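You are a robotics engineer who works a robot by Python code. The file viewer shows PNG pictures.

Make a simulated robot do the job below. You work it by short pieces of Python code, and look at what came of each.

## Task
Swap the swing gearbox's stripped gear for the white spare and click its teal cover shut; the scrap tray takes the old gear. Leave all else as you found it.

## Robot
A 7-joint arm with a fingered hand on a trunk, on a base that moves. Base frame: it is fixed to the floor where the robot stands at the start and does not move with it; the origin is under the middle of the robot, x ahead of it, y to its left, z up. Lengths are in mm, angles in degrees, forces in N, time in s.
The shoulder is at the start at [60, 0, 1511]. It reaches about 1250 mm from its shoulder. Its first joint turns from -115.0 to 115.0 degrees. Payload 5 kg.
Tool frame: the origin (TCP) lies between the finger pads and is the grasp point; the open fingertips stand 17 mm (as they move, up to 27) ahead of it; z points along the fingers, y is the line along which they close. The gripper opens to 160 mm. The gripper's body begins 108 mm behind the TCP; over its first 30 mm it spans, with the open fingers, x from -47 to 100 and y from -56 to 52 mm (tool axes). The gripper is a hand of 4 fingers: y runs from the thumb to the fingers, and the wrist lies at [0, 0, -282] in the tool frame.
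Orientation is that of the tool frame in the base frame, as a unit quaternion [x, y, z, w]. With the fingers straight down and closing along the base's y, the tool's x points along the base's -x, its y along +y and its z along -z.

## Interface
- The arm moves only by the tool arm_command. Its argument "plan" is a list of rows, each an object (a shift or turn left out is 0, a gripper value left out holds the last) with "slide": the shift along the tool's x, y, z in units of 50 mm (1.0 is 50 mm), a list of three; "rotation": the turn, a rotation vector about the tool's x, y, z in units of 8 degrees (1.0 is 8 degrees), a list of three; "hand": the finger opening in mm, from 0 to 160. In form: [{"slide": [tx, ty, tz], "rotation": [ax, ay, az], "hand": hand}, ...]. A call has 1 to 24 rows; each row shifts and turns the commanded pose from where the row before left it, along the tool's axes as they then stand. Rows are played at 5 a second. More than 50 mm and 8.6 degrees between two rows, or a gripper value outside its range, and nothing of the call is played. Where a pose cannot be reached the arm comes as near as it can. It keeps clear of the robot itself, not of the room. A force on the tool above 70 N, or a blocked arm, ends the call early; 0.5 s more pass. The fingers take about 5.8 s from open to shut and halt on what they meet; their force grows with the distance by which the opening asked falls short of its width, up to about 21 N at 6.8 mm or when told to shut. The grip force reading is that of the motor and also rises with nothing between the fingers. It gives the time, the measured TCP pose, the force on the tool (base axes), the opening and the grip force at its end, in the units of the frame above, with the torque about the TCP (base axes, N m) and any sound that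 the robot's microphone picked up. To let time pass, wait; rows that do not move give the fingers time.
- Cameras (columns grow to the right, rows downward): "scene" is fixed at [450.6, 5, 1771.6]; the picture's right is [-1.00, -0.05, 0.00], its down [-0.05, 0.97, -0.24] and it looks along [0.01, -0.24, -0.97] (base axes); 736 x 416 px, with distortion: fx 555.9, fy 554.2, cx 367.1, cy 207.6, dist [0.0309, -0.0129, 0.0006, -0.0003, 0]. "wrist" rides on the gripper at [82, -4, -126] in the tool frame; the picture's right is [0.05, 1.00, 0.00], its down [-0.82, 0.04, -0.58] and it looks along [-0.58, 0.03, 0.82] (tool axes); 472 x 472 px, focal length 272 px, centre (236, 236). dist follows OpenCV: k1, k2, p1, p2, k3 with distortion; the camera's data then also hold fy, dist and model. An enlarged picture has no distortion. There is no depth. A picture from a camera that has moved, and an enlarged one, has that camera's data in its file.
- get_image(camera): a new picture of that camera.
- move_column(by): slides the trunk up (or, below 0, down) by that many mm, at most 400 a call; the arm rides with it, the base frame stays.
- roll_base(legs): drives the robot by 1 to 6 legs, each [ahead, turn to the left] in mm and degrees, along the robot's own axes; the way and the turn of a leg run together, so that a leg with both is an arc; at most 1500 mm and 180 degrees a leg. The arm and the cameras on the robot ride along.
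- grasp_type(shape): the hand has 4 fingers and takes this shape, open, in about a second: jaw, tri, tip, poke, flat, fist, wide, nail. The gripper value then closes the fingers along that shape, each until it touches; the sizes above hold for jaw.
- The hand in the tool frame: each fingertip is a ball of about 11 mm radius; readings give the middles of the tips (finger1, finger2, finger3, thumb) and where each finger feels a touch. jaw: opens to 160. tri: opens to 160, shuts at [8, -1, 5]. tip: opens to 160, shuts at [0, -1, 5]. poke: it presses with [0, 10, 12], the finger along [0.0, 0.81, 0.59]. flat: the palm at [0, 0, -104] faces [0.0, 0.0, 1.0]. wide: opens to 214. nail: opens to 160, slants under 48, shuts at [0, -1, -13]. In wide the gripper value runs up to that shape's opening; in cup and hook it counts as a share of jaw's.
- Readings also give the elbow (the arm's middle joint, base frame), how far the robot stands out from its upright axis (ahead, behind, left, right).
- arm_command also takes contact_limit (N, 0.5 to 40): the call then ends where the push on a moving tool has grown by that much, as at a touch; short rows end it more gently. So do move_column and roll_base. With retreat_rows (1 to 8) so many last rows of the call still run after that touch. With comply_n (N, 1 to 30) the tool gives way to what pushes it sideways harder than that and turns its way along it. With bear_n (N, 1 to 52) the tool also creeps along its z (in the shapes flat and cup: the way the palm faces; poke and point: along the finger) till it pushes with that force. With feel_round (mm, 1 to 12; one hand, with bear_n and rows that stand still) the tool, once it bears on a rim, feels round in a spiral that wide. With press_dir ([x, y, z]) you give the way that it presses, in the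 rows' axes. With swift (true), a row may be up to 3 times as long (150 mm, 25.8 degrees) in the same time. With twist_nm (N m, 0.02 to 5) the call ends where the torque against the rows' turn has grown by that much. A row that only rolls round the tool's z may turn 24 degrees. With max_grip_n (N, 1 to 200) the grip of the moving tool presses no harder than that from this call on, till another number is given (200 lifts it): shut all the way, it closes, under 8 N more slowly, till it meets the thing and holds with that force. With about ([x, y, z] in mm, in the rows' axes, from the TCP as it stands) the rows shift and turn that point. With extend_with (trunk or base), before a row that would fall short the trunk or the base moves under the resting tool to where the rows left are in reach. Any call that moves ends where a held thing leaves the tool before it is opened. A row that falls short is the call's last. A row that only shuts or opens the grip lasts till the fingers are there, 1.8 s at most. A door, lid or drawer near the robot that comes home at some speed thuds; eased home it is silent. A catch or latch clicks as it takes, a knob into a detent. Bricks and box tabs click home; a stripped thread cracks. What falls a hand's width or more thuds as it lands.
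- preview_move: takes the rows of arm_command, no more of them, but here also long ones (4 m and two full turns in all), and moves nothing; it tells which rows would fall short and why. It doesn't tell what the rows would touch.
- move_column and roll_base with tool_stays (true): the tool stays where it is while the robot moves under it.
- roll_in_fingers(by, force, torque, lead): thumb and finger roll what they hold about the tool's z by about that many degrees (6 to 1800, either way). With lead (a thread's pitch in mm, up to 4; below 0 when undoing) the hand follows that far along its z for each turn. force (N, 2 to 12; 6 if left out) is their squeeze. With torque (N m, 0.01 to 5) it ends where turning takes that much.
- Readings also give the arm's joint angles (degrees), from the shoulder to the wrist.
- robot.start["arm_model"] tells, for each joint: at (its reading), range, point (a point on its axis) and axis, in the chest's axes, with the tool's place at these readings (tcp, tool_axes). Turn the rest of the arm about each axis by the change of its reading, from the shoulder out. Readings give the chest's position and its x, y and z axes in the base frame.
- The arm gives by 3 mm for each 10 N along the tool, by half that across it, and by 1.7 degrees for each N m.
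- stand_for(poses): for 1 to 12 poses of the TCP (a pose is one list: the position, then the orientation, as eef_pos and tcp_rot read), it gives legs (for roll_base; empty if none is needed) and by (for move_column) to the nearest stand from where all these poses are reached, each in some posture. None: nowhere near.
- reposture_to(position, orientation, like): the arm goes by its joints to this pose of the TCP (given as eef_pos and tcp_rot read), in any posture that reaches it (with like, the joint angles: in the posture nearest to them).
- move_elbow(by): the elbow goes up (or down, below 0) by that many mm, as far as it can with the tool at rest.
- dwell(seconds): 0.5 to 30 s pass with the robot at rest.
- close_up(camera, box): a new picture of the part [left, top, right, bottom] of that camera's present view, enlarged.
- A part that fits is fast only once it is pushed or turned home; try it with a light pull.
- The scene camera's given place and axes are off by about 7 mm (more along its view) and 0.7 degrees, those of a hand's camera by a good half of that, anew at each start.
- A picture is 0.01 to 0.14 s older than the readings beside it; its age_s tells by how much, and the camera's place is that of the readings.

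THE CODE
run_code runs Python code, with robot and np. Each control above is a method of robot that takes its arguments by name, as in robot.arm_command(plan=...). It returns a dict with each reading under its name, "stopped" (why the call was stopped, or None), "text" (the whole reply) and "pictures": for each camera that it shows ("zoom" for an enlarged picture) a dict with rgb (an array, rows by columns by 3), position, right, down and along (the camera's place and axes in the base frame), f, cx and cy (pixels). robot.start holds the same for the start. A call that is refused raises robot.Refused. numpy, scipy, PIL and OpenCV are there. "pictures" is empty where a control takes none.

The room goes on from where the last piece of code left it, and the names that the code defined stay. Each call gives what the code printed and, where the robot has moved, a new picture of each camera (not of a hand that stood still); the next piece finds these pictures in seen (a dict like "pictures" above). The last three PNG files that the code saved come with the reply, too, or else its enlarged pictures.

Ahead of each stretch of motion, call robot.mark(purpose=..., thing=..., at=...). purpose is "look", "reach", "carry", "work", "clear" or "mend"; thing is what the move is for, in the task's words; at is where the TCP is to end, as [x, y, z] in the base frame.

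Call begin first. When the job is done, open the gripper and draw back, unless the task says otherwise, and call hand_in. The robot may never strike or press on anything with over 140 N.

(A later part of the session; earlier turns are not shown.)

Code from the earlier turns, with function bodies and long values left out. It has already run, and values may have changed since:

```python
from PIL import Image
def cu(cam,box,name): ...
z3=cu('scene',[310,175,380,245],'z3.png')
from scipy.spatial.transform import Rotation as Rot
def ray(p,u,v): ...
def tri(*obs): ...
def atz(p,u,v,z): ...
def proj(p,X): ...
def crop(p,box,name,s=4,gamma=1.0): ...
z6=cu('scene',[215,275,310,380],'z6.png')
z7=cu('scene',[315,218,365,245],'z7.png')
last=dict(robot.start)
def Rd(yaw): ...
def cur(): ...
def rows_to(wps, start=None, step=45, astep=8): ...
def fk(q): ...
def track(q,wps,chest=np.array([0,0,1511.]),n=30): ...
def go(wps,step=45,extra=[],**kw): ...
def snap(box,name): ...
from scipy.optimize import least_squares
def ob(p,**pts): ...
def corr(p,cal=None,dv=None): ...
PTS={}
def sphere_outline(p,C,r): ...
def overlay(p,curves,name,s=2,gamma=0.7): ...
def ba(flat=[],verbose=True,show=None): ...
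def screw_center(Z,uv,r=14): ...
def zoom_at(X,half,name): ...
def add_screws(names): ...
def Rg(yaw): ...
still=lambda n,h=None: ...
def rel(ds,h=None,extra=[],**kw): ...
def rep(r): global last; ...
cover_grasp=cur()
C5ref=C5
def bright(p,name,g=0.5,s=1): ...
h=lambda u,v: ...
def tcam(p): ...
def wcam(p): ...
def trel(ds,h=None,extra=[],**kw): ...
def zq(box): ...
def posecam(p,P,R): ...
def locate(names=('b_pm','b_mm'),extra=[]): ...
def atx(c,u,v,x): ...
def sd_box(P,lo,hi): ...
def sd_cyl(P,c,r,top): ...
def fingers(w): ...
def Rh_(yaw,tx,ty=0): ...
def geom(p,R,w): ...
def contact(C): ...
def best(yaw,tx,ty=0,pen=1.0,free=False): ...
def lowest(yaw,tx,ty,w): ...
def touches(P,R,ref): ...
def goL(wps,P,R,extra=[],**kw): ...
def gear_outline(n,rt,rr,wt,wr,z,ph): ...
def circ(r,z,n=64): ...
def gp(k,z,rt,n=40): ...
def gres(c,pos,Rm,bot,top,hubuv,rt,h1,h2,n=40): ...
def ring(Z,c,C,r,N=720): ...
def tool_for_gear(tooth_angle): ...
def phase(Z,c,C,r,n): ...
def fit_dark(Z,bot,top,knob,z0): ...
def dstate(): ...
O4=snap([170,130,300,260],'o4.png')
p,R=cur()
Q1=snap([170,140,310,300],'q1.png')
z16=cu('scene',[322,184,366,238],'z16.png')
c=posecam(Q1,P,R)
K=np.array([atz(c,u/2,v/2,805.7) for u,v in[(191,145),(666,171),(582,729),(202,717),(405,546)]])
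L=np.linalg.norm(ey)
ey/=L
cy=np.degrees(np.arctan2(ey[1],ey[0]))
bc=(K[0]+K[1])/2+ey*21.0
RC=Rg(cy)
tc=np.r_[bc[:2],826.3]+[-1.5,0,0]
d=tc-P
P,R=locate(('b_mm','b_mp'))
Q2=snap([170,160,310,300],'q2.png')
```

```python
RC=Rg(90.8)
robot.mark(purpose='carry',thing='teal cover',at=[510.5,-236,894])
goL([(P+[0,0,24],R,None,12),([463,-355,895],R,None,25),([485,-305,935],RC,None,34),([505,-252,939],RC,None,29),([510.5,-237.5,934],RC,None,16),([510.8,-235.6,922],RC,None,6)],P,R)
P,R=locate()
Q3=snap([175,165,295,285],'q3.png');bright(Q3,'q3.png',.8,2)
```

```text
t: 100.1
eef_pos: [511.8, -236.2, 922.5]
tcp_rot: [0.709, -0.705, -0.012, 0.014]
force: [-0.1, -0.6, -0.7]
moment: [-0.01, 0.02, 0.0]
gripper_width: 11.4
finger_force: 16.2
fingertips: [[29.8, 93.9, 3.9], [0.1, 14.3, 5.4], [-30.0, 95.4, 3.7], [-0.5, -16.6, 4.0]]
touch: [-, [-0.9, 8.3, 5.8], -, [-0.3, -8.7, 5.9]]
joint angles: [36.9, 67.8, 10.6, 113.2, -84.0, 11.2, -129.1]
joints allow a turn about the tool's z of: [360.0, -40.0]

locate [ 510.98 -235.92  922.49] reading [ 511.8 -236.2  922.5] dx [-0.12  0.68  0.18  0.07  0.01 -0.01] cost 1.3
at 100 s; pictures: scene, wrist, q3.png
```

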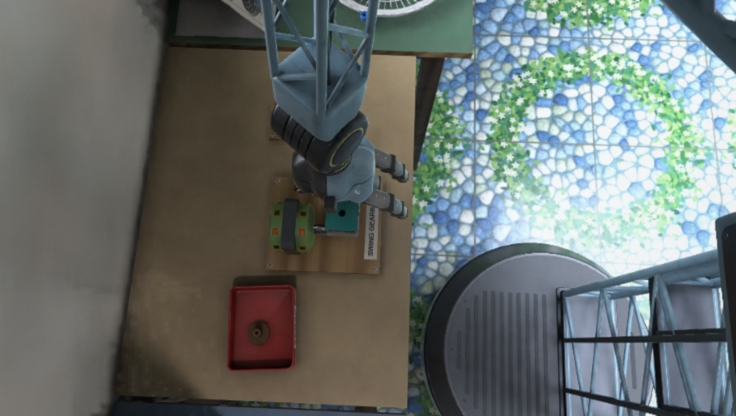

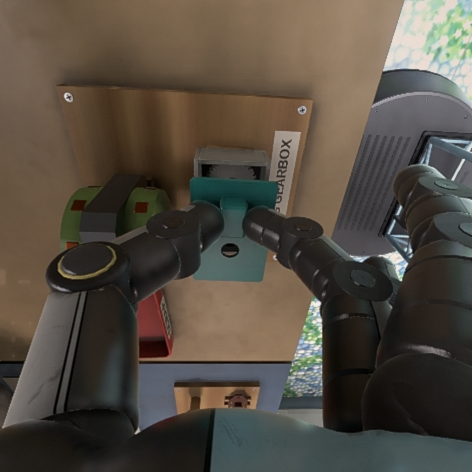

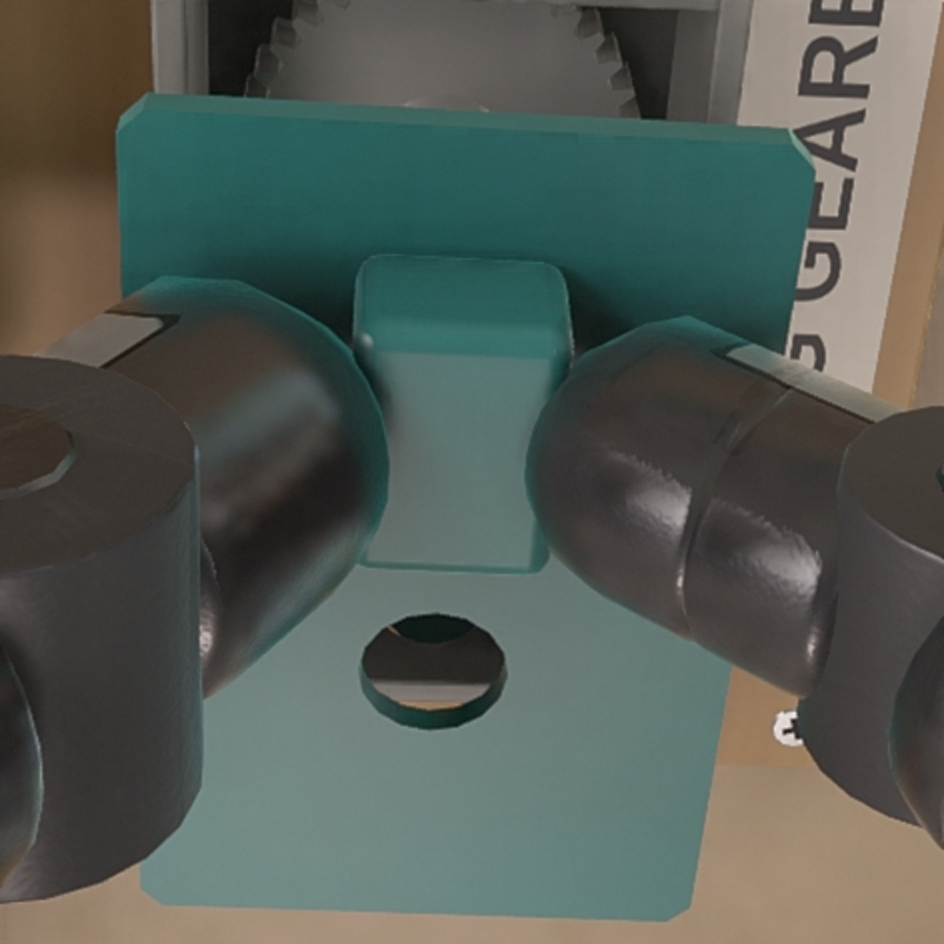

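```python
def cmodel(W,L,ch=2.0): return np.array([[W/2,-L/2+ch,0],[W/2-ch,-L/2,0],[-W/2+ch,-L/2,0],[-W/2,-L/2+ch,0],[-W/2,L/2-ch,0],[-W/2+ch,L/2,0],[W/2-ch,L/2,0],[W/2,L/2-ch,0]])
CM=cmodel(51.6,79.65)
def fit_cover(Z,uv):
    R0=Rg(90).inv()
    s=least_squares(lambda x:np.ravel([proj(tcam(Z),x[:3]+(R0*Rot.from_rotvec(x[3:],degrees=True)).apply(m))-np.array(q)/2 for m,q in zip(CM,uv)]),[-20,0,21,0,0,0]);print(s.x,s.cost)
    return s.x[:3],R0*Rot.from_rotvec(s.x[3:],degrees=True)
c0=fit_cover(C5ref,[(104,133),(126,116),(686,141),(706,160),(610,803),(592,816),(154,804),(135,790)])
print('closed',cover_grasp[0]+cover_grasp[1].apply(c0[0]),(cover_grasp[1]*c0[1]).as_rotvec(degrees=True))
cpos,cR=fit_cover(Q3,[(117,130),(143,112),(794,147),(816,169),(690,908),(668,921),(163,905),(141,889)])
print('now',P+R.apply(cpos),(R*cR).as_rotvec(degrees=True))
CC=np.mean([PTS[k] for k in('c_mm','c_pm','c_mp','c_pp')],0);RCn=np.mean([PTS[k] for k in('r_mm','r_pm','r_mp','r_pp')],0);print(CC,RCn)
Cw=P+R.apply(cpos);print('hole',atz(posecam(Q3,P,R),433/2,671/2,Cw[2]),PTS['knob'])
```

```text
[-17.91  -2.51  20.38  -0.09   0.38   0.13] 3.2333850643691022
closed [ 511.76 -219.3   873.93] [-0.16 -0.08  0.78]
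[-19.12  -0.27  20.49  -0.49   0.53  -0.33] 4.097267763034556
now [ 510.39 -216.83  901.98] [-0.58  0.65 -0.02]
[ 510.41 -217.34  873.36] [ 510.42 -217.    869.96]
hole [ 510.45 -206.21  901.98] [ 510.46 -206.28  892.08]
at 100 s; pictures: none, as the robot has not moved
```

```python
RT_=Rot.from_rotvec([-0.1,-0.05,0.78],degrees=True)*cR.inv();CT=np.array([510.5,-217.1,873.4]);t3=CT-RT_.apply(cpos)
def cstate():
    P,R=locate();d=P+R.apply(cpos)-CT;print('cover off',d,(R*cR).as_rotvec(degrees=True));return P,R,d
goL([(t3+[0,0,23.3],RT_,None,2.8)],P,R,extra=still(1))
P,R,d=cstate()
rel([[-d[0],-d[1],-1.0]]+[[0,0,-2]]*7,contact_limit=4)
P,R,d=cstate()
Q4=snap([170,150,310,290],'q4.png');bright(Q4,'q4.png',.8,2)
```

```text
t: 101.0
eef_pos: [510.3, -236.9, 917.4]
tcp_rot: [0.714, -0.7, -0.011, 0.006]
force: [0.6, 0.1, 0.7]
moment: [0.0, -0.01, 0.0]
gripper_width: 11.4
finger_force: 16.1
fingertips: [[29.8, 93.9, 3.9], [0.1, 14.3, 5.4], [-30.0, 95.4, 3.7], [-0.5, -16.6, 4.0]]
touch: [-, [0.2, 8.3, 5.8], -, [0.2, -7.6, 6.6]]
joint angles: [36.0, 68.1, 9.0, 113.1, -87.4, 8.7, -126.3]
joints allow a turn about the tool's z of: [360.0, -40.0]

locate [ 510.25 -236.46  916.77] reading [ 510.3 -236.9  917.4] dx [-0.28 -0.29  0.35 -0.05  0.01 -0.  ] cost 0.8
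cover off [-0.85 -0.11 23.01] [-0.11 -0.08  0.79]
t: 103.1
eef_pos: [512.4, -237.0, 900.3]
tcp_rot: [0.715, -0.699, -0.01, 0.006]
force: [-0.2, -0.3, -0.4]
moment: [-0.03, 0.03, 0.02]
gripper_width: 11.4
finger_force: 16.6
fingertips: [[29.8, 93.9, 3.9], [0.1, 14.3, 5.4], [-30.0, 95.4, 3.7], [-0.5, -16.6, 4.0]]
touch: [-, [-0.1, 7.8, 6.0], -, [-0.3, -8.6, 5.2]]
joint angles: [36.8, 70.1, 9.8, 111.8, -91.3, 9.7, -123.1]
joints allow a turn about the tool's z of: [310.0, -120.0]

locate [ 510.91 -236.55  901.27] reading [ 512.4 -237.   900.3] dx [-1.09 -0.08  0.47 -0.03  0.13 -0.16] cost 4.6
cover off [-0.21 -0.23  7.49] [-0.17 -0.05  0.8 ]
at 103 s; pictures: scene, wrist, q4.png
```

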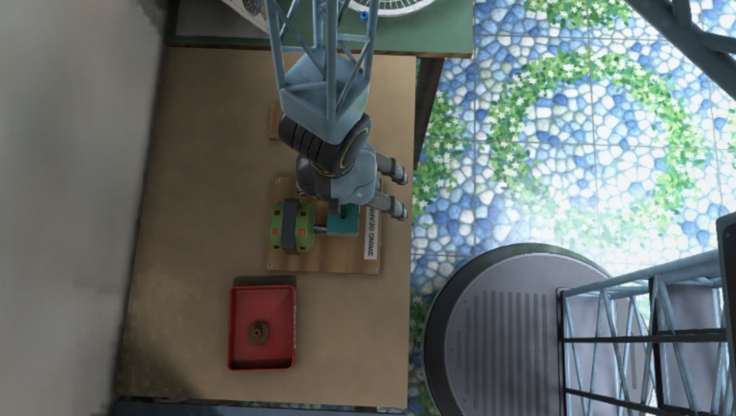

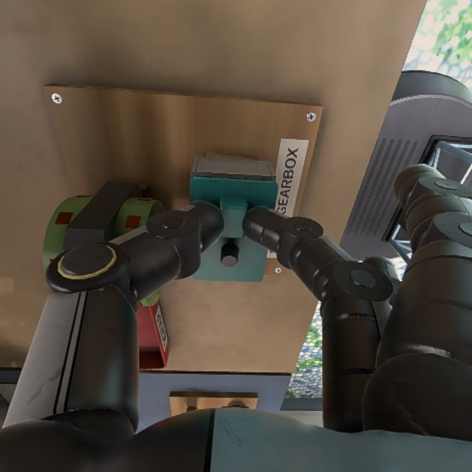

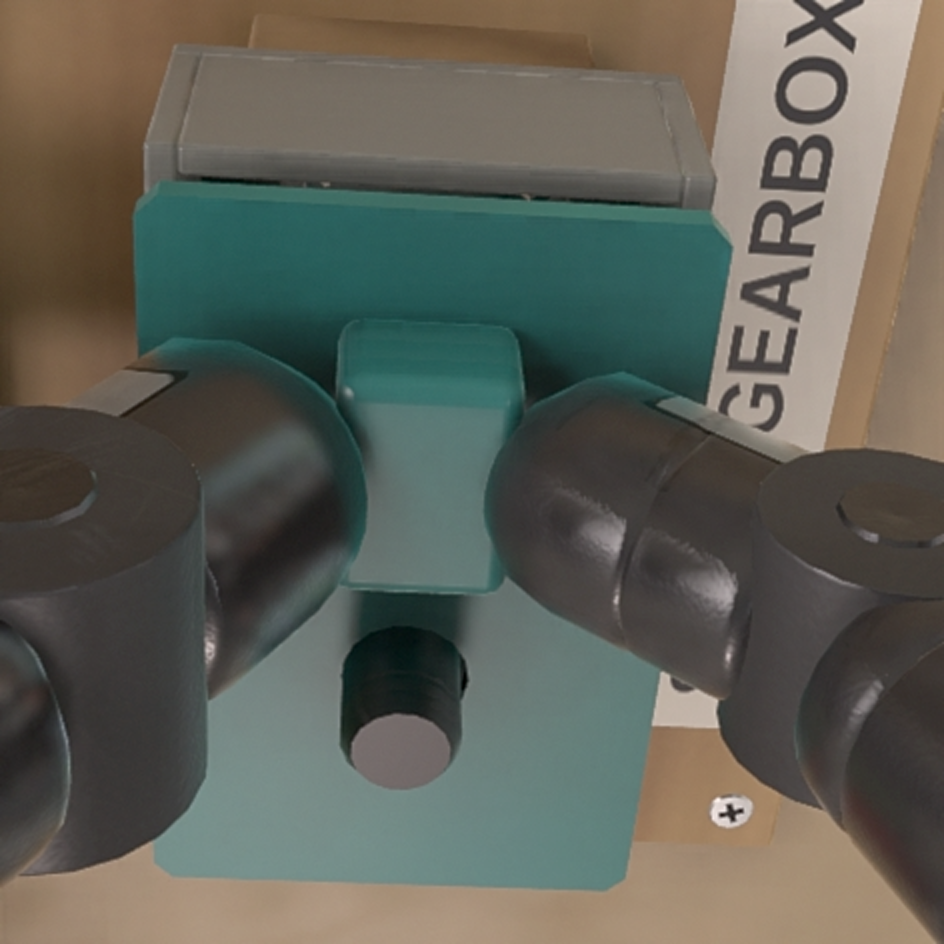

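```python
robot.mark(purpose='work',thing='teal cover',at=[float(v) for v in t3])
rel([[0.3,0.15,-1.0]]+[[0,0,-1.3]]*8,contact_limit=12)
P,R,d=cstate()
Q5=snap([170,160,310,300],'q5.png');bright(Q5,'q5.png',.8,2)
```

```text
t: 105.7
eef_pos: [511.4, -236.9, 893.9]
tcp_rot: [0.714, -0.7, -0.01, 0.005]
force: [1.2, -1.3, 2.5]
moment: [0.01, 0.01, -0.01]
gripper_width: 11.4
finger_force: 16.1
fingertips: [[29.8, 93.9, 3.9], [0.0, 17.2, 6.2], [-30.0, 95.4, 3.7], [-0.5, -16.6, 4.0]]
touch: [-, [0.2, 7.6, 6.0], -, [-0.3, -8.4, 7.4]]
joint angles: [36.4, 70.8, 9.4, 111.1, -92.0, 9.2, -122.3]
joints allow a turn about the tool's z of: [310.0, -120.0]
stopped in row 9: the force on the tool changed by as much as was asked; the commanded pose now lies on the row's line, as far along as the tool got

locate [ 511.36 -236.82  894.7 ] reading [ 511.4 -236.9  893.9] dx [-0.2  -0.21  0.84 -0.05 -0.03 -0.03] cost 2.1
cover off [ 0.33 -0.48  0.94] [-0.12 -0.28  0.77]
at 106 s; pictures: scene, wrist, q5.png
```

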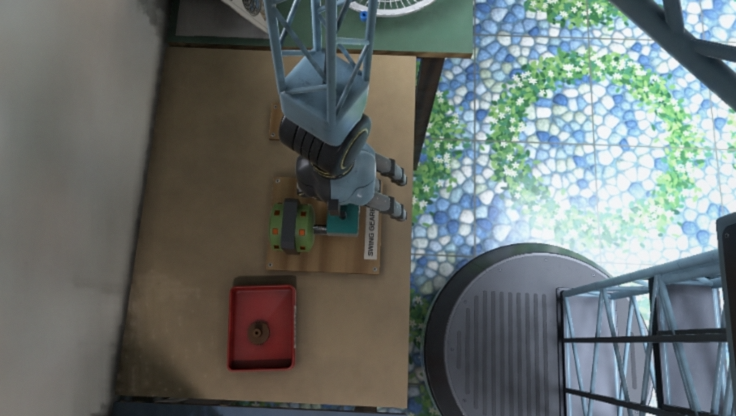

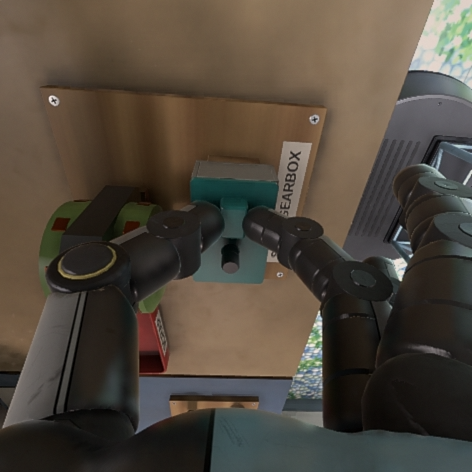

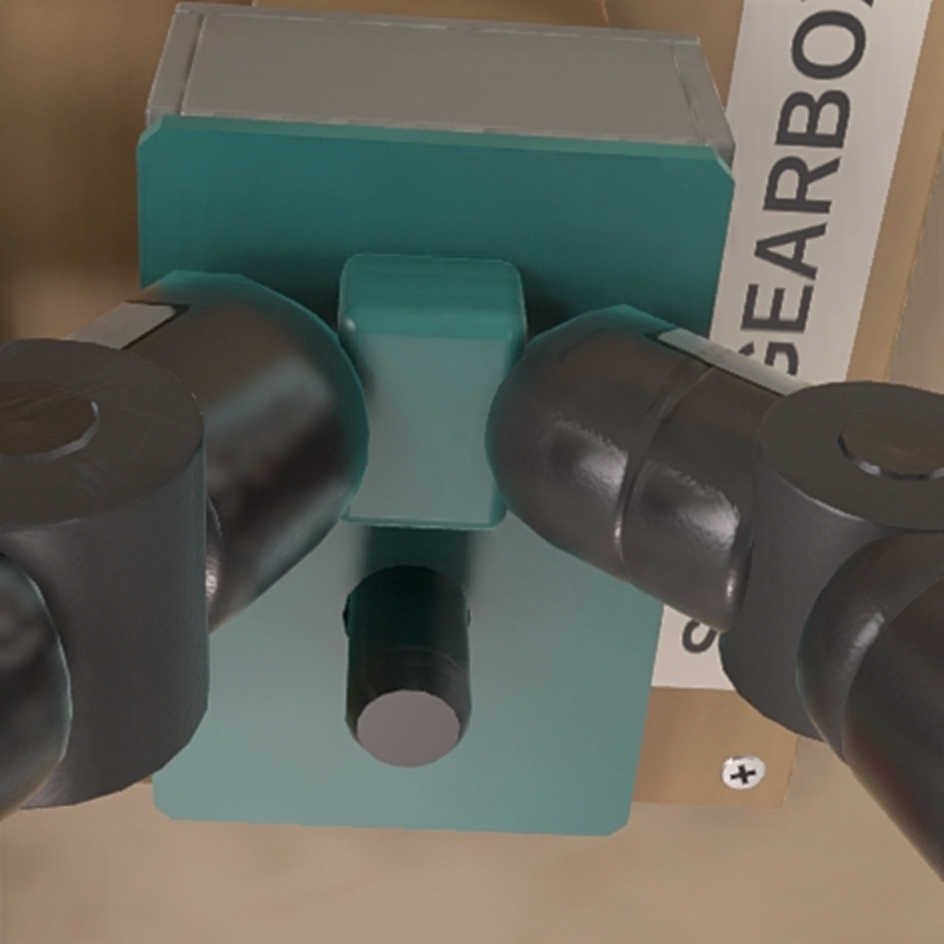

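```python
P,R=locate(('b_pm','b_mm','b_mp'))
c1=fit_cover(Q5,[(138,152),(160,135),(716,161),(735,180),(628,824),(609,835),(171,820),(153,806)])
print(P+R.apply(c1[0])-CT,(R*c1[1]).as_rotvec(degrees=True))
z17=cu('scene',[315,218,365,245],'z17.png')
Image.fromarray(np.vstack([z7['rgb'],z17['rgb']])).save('z17.png')
```

```text
locate [ 511.34 -236.84  894.73] reading [ 511.4 -236.9  893.9] dx [-0.22 -0.23  0.87 -0.05 -0.03 -0.01] cost 2.2
[-19.48  -0.06  19.82   0.61   0.18  -0.44] 6.2171701655839104
[ 0.11 -0.15  1.64] [ 0.98 -0.63  0.68]
at 106 s; pictures: z17.png
```

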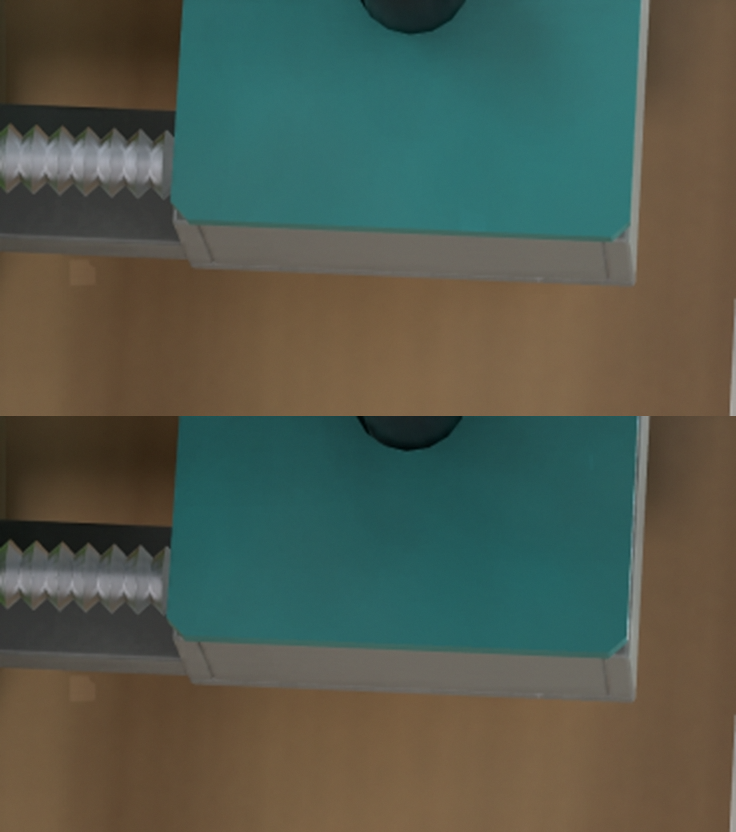

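```python
rep(robot.arm_command(plan=still(6),bear_n=20))
P,R=locate(('b_pm','b_mm','b_mp'))
Q6=snap([170,160,310,300],'q6.png');bright(Q6,'q6.png',.8,2)
z17=cu('scene',[315,218,365,245],'z17.png')
Image.fromarray(np.vstack([z7['rgb'],z17['rgb']])).save('z17.png')
```

```text
t: 107.0
eef_pos: [513.0, -237.3, 892.8]
tcp_rot: [0.715, -0.699, -0.008, 0.004]
force: [-0.8, -2.2, 18.0]
mean force: [-1.2, -2.23, 15.24]
moment: [-0.04, -0.12, -0.05]
gripper_width: 12.0
finger_force: 16.2
fingertips: [[29.8, 93.9, 3.9], [0.0, 17.2, 6.2], [-30.0, 95.4, 3.7], [0.6, -16.8, 3.0]]
touch: [-, [-0.1, 8.7, 6.0], -, [1.2, -12.1, 9.5]]
joint angles: [36.4, 71.0, 9.3, 111.1, -94.8, 9.2, -119.5]
joints allow a turn about the tool's z of: [310.0, -120.0]
heard: snap

locate [ 511.8  -237.12  893.41] reading [ 513.  -237.3  892.8] dx [-0.25  0.19  0.28 -0.08 -0.   -0.19] cost 2.7
at 107 s; pictures: scene, wrist, q6.png, z17.png
```

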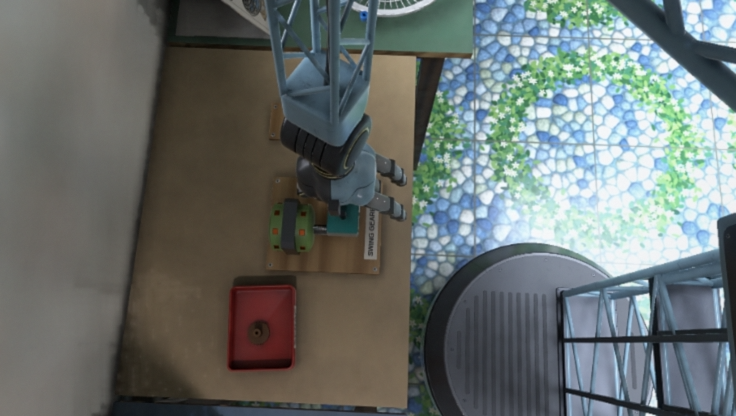

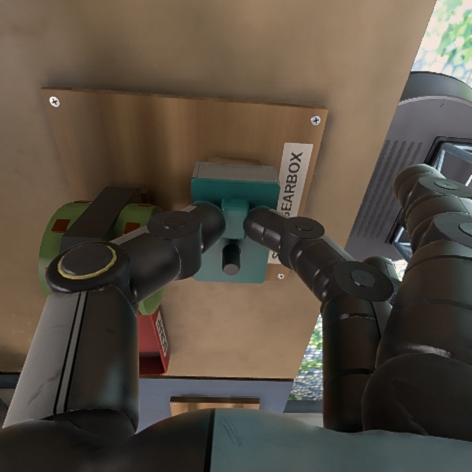

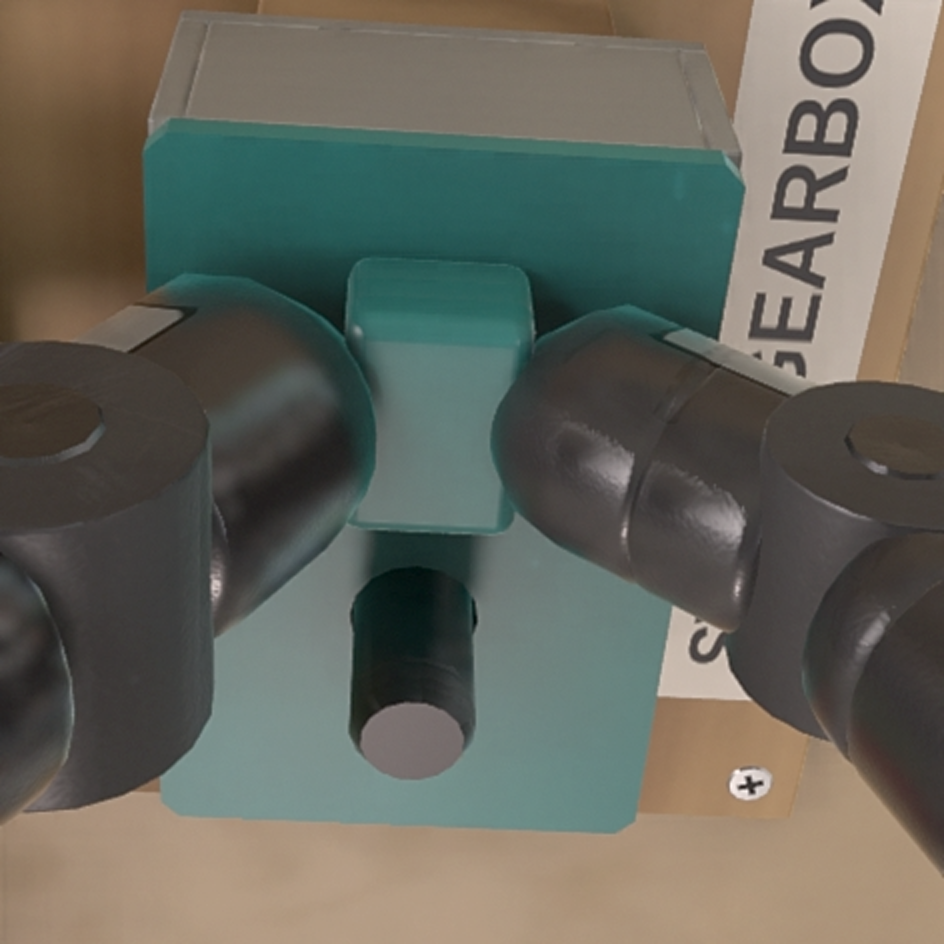

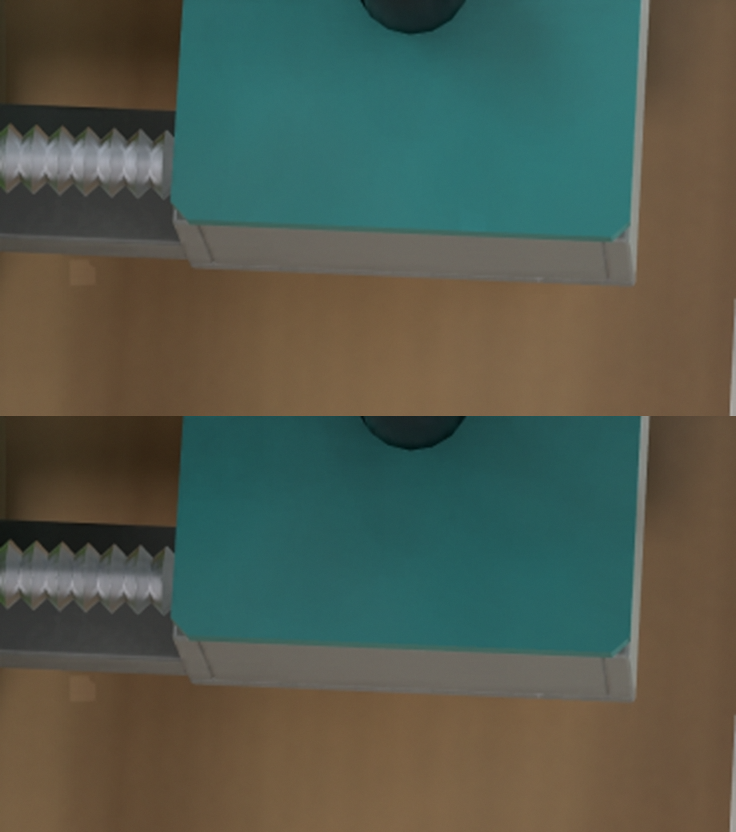

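```python
trel([[0,0,-2.5],[0,0,-2.5]],extra=still(3))
f=last['mean force'][2]
for i in range(3):
    if f<-1.8: break
    trel([[0,0,-min(2.0,max(0.4,(f+2.5)*0.3))]],extra=still(3));f=last['mean force'][2]
P,R=locate(('b_pm','b_mm','b_mp'))
Q7=snap([170,160,310,300],'q7.png');bright(Q7,'q7.png',.8,2)
z17=cu('scene',[315,218,365,245],'z17.png')
Image.fromarray(np.vstack([z7['rgb'],z17['rgb']])).save('z17.png')
```

```text
t: 108.1
eef_pos: [512.9, -237.1, 893.2]
tcp_rot: [0.714, -0.7, -0.01, 0.006]
force: [-1.7, -2.0, 6.0]
mean force: [-2.03, -2.43, 6.7]
moment: [-0.06, -0.03, -0.02]
gripper_width: 12.1
finger_force: 16.1
fingertips: [[29.8, 93.9, 3.9], [0.0, 17.2, 6.2], [-30.0, 95.4, 3.7], [0.6, -16.8, 3.0]]
touch: [-, [0.3, 8.6, 6.4], -, [1.8, -8.9, 6.8]]
joint angles: [36.0, 70.9, 9.0, 111.1, -92.7, 9.0, -121.3]
joints allow a turn about the tool's z of: [310.0, -120.0]

t: 109.0
eef_pos: [512.1, -237.5, 894.9]
tcp_rot: [0.714, -0.7, -0.01, 0.006]
force: [-1.0, -2.6, 2.8]
mean force: [-0.88, -3.11, 3.57]
moment: [-0.01, 0.02, -0.01]
gripper_width: 12.0
finger_force: 15.9
fingertips: [[29.8, 93.9, 3.9], [0.0, 17.2, 6.2], [-30.0, 95.4, 3.7], [0.6, -16.8, 3.0]]
touch: [-, [-0.6, 7.4, 6.4], -, [0.2, -7.2, 5.9]]
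joint angles: [36.0, 70.8, 9.0, 111.1, -92.4, 9.0, -121.6]
joints allow a turn about the tool's z of: [310.0, -120.0]

t: 109.9
eef_pos: [512.0, -237.5, 895.4]
tcp_rot: [0.714, -0.7, -0.011, 0.006]
force: [-1.2, -4.1, -1.4]
mean force: [-0.64, -2.82, -1.07]
moment: [-0.04, 0.01, 0.0]
gripper_width: 11.4
finger_force: 15.7
fingertips: [[29.8, 93.9, 3.9], [0.0, 17.2, 6.2], [-30.0, 95.4, 3.7], [0.5, -16.6, 5.1]]
touch: [-, [-0.6, 7.7, 6.7], -, [-0.2, -7.7, 5.7]]
joint angles: [36.0, 70.8, 9.0, 111.2, -92.1, 9.0, -121.8]
joints allow a turn about the tool's z of: [310.0, -120.0]

t: 110.8
eef_pos: [511.4, -236.7, 894.1]
tcp_rot: [0.714, -0.7, -0.011, 0.006]
force: [-1.1, -0.8, -1.4]
mean force: [-0.8, -1.34, -2.13]
moment: [0.01, 0.03, 0.03]
gripper_width: 11.3
finger_force: 16.2
fingertips: [[29.8, 93.9, 3.9], [0.0, 17.2, 6.2], [-30.0, 95.4, 3.7], [0.5, -16.6, 5.1]]
touch: [-, [-0.2, 8.3, 6.7], -, [0.1, -8.2, 6.1]]
joint angles: [36.0, 70.7, 9.0, 111.2, -91.8, 8.9, -122.2]
joints allow a turn about the tool's z of: [310.0, -120.0]

locate [ 511.35 -236.94  894.7 ] reading [ 511.4 -236.7  894.1] dx [-0.27 -0.02  0.28 -0.08 -0.03  0.01] cost 1.0
at 111 s; pictures: scene, wrist, q7.png, z17.png
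```

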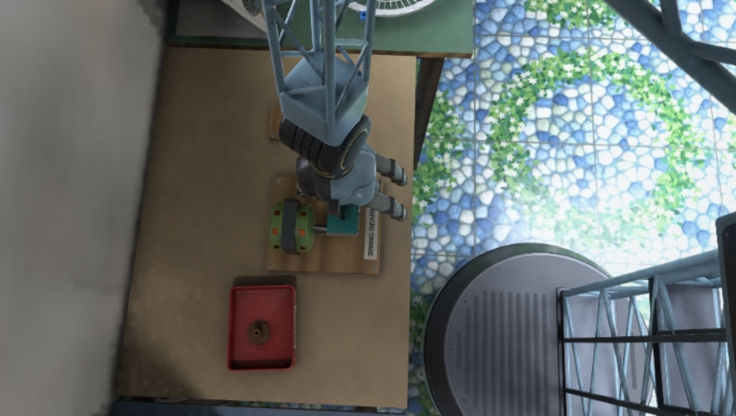

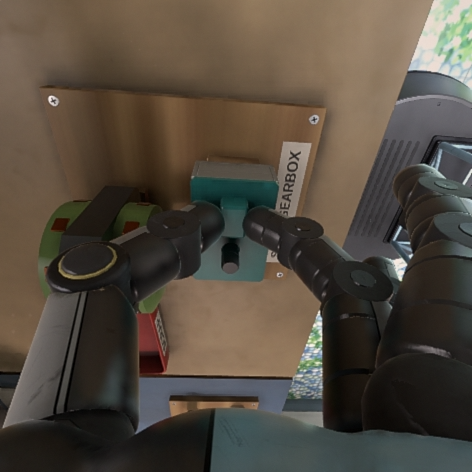

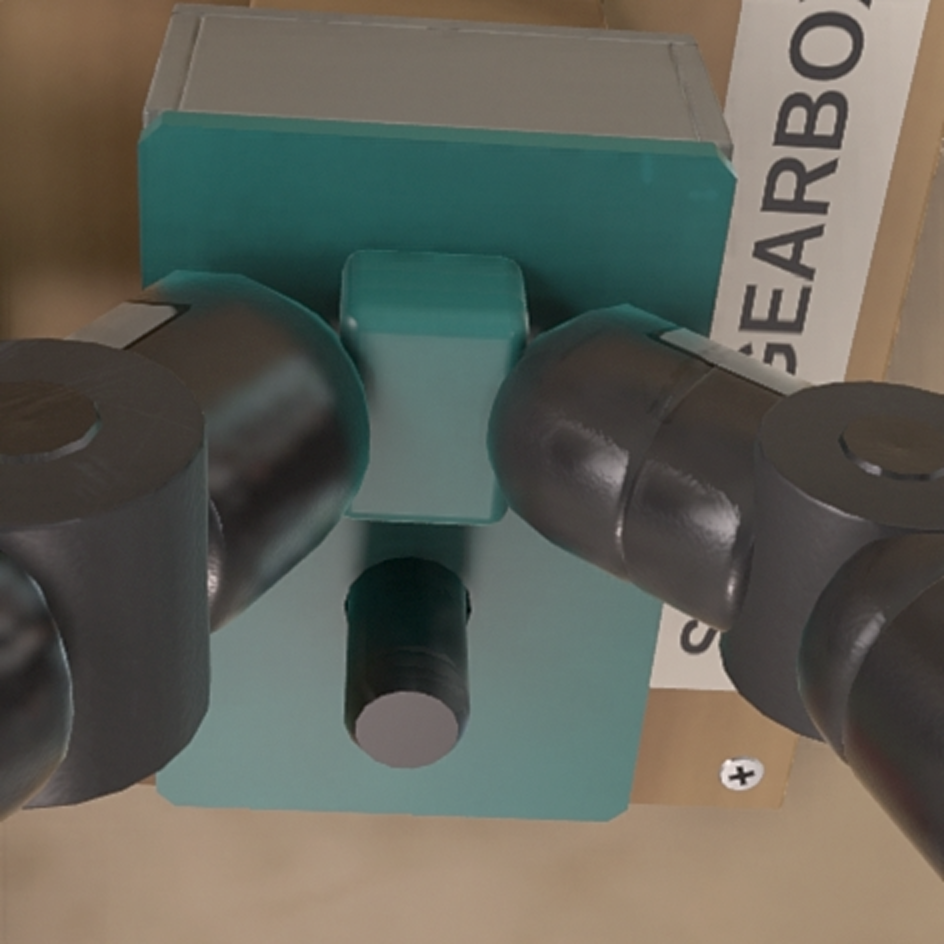

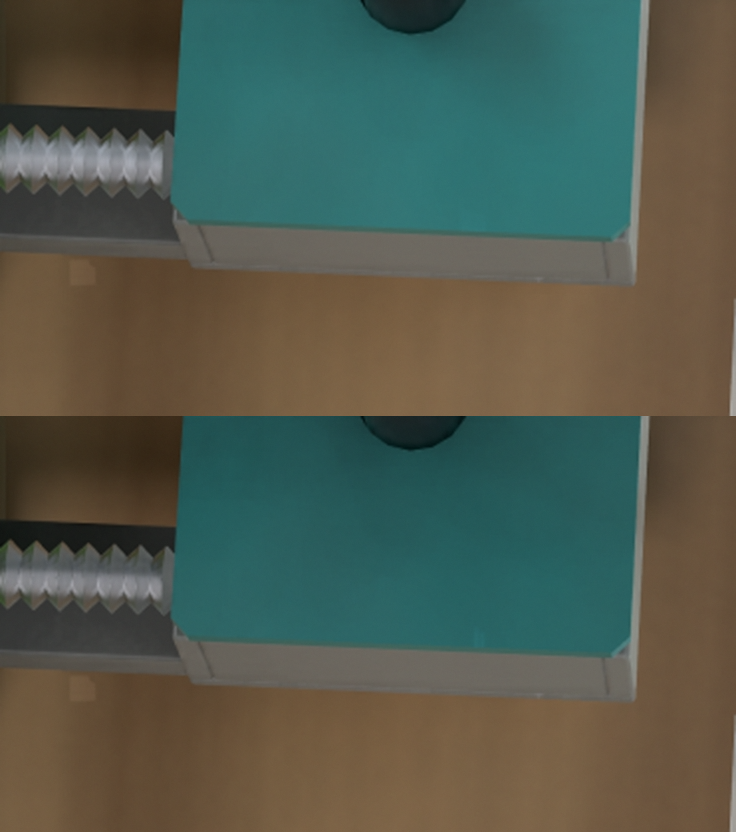

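```python
robot.mark(purpose='clear',thing='teal cover',at=[420,-320,1020])
p,R=cur()
rows=[{'hand':25}]+rows_to([(p+[0,0,30],R,25,15),(p+[-8,-8,70],R,160,42),([420,-320,1020],Rg(85),160,25)])+still(2,160)
rep(robot.arm_command(plan=rows))
z18=cu('scene',[310,175,380,245],'z18.png')
Image.fromarray(np.vstack([z3['rgb'],z18['rgb']])).save('z18.png')
z19=cu('scene',[215,275,310,380],'z19.png')
Image.fromarray(np.vstack([z6['rgb'],z19['rgb']])).save('z19.png')
```

```text
t: 114.5
eef_pos: [419.9, -320.5, 1023.0]
tcp_rot: [-0.677, 0.735, 0.011, -0.011]
force: [0.1, 0.3, -0.1]
mean force: [-0.08, 0.0, 0.26]
moment: [0.0, 0.04, -0.01]
gripper_width: 158.6
finger_force: 0.0
fingertips: [[30.4, 122.1, -12.2], [-0.4, 91.0, 5.5], [-29.4, 122.2, -12.6], [0.2, -91.2, 4.6]]
joint angles: [52.7, 55.6, 12.8, 123.7, -77.4, 12.1, -143.3]
joints allow a turn about the tool's z of: [360.0, -30.0]
at 115 s; pictures: scene, wrist, z18.png, z19.png
```

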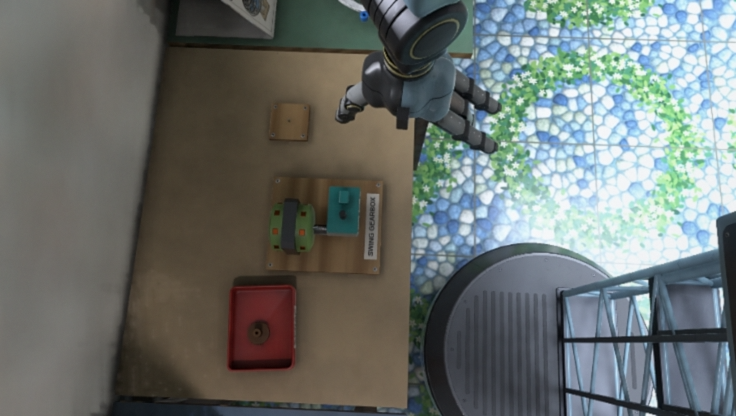

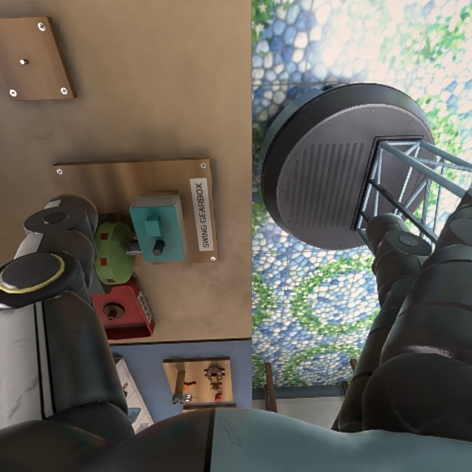

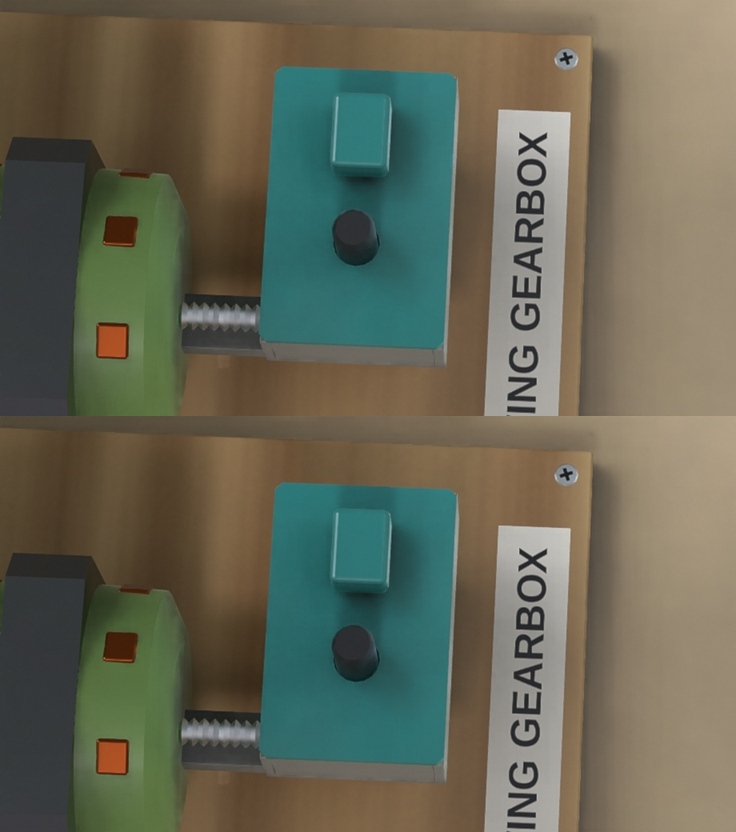

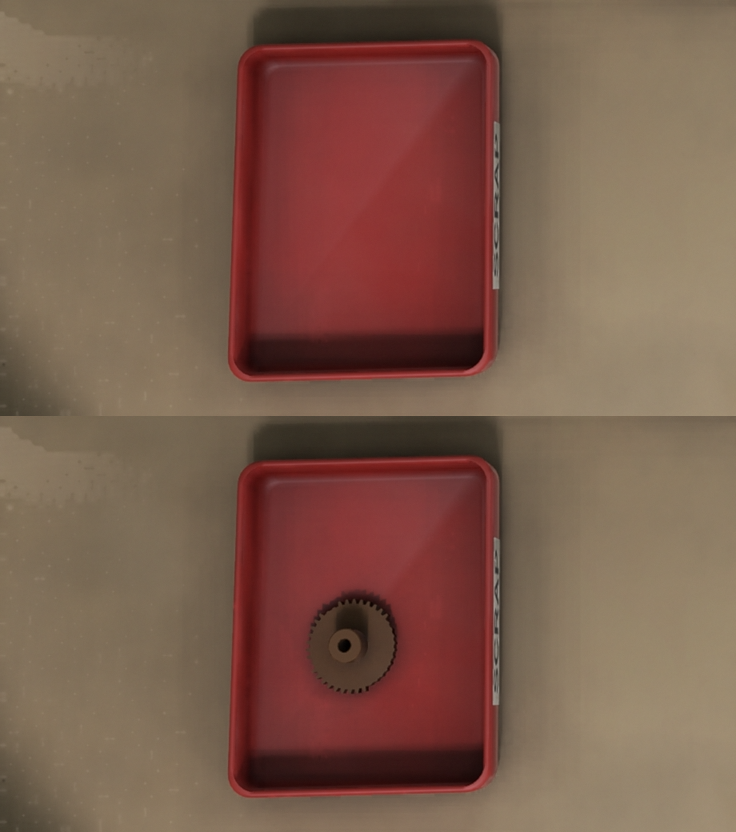

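Request:
hand_in()

```text
Handed in.
```

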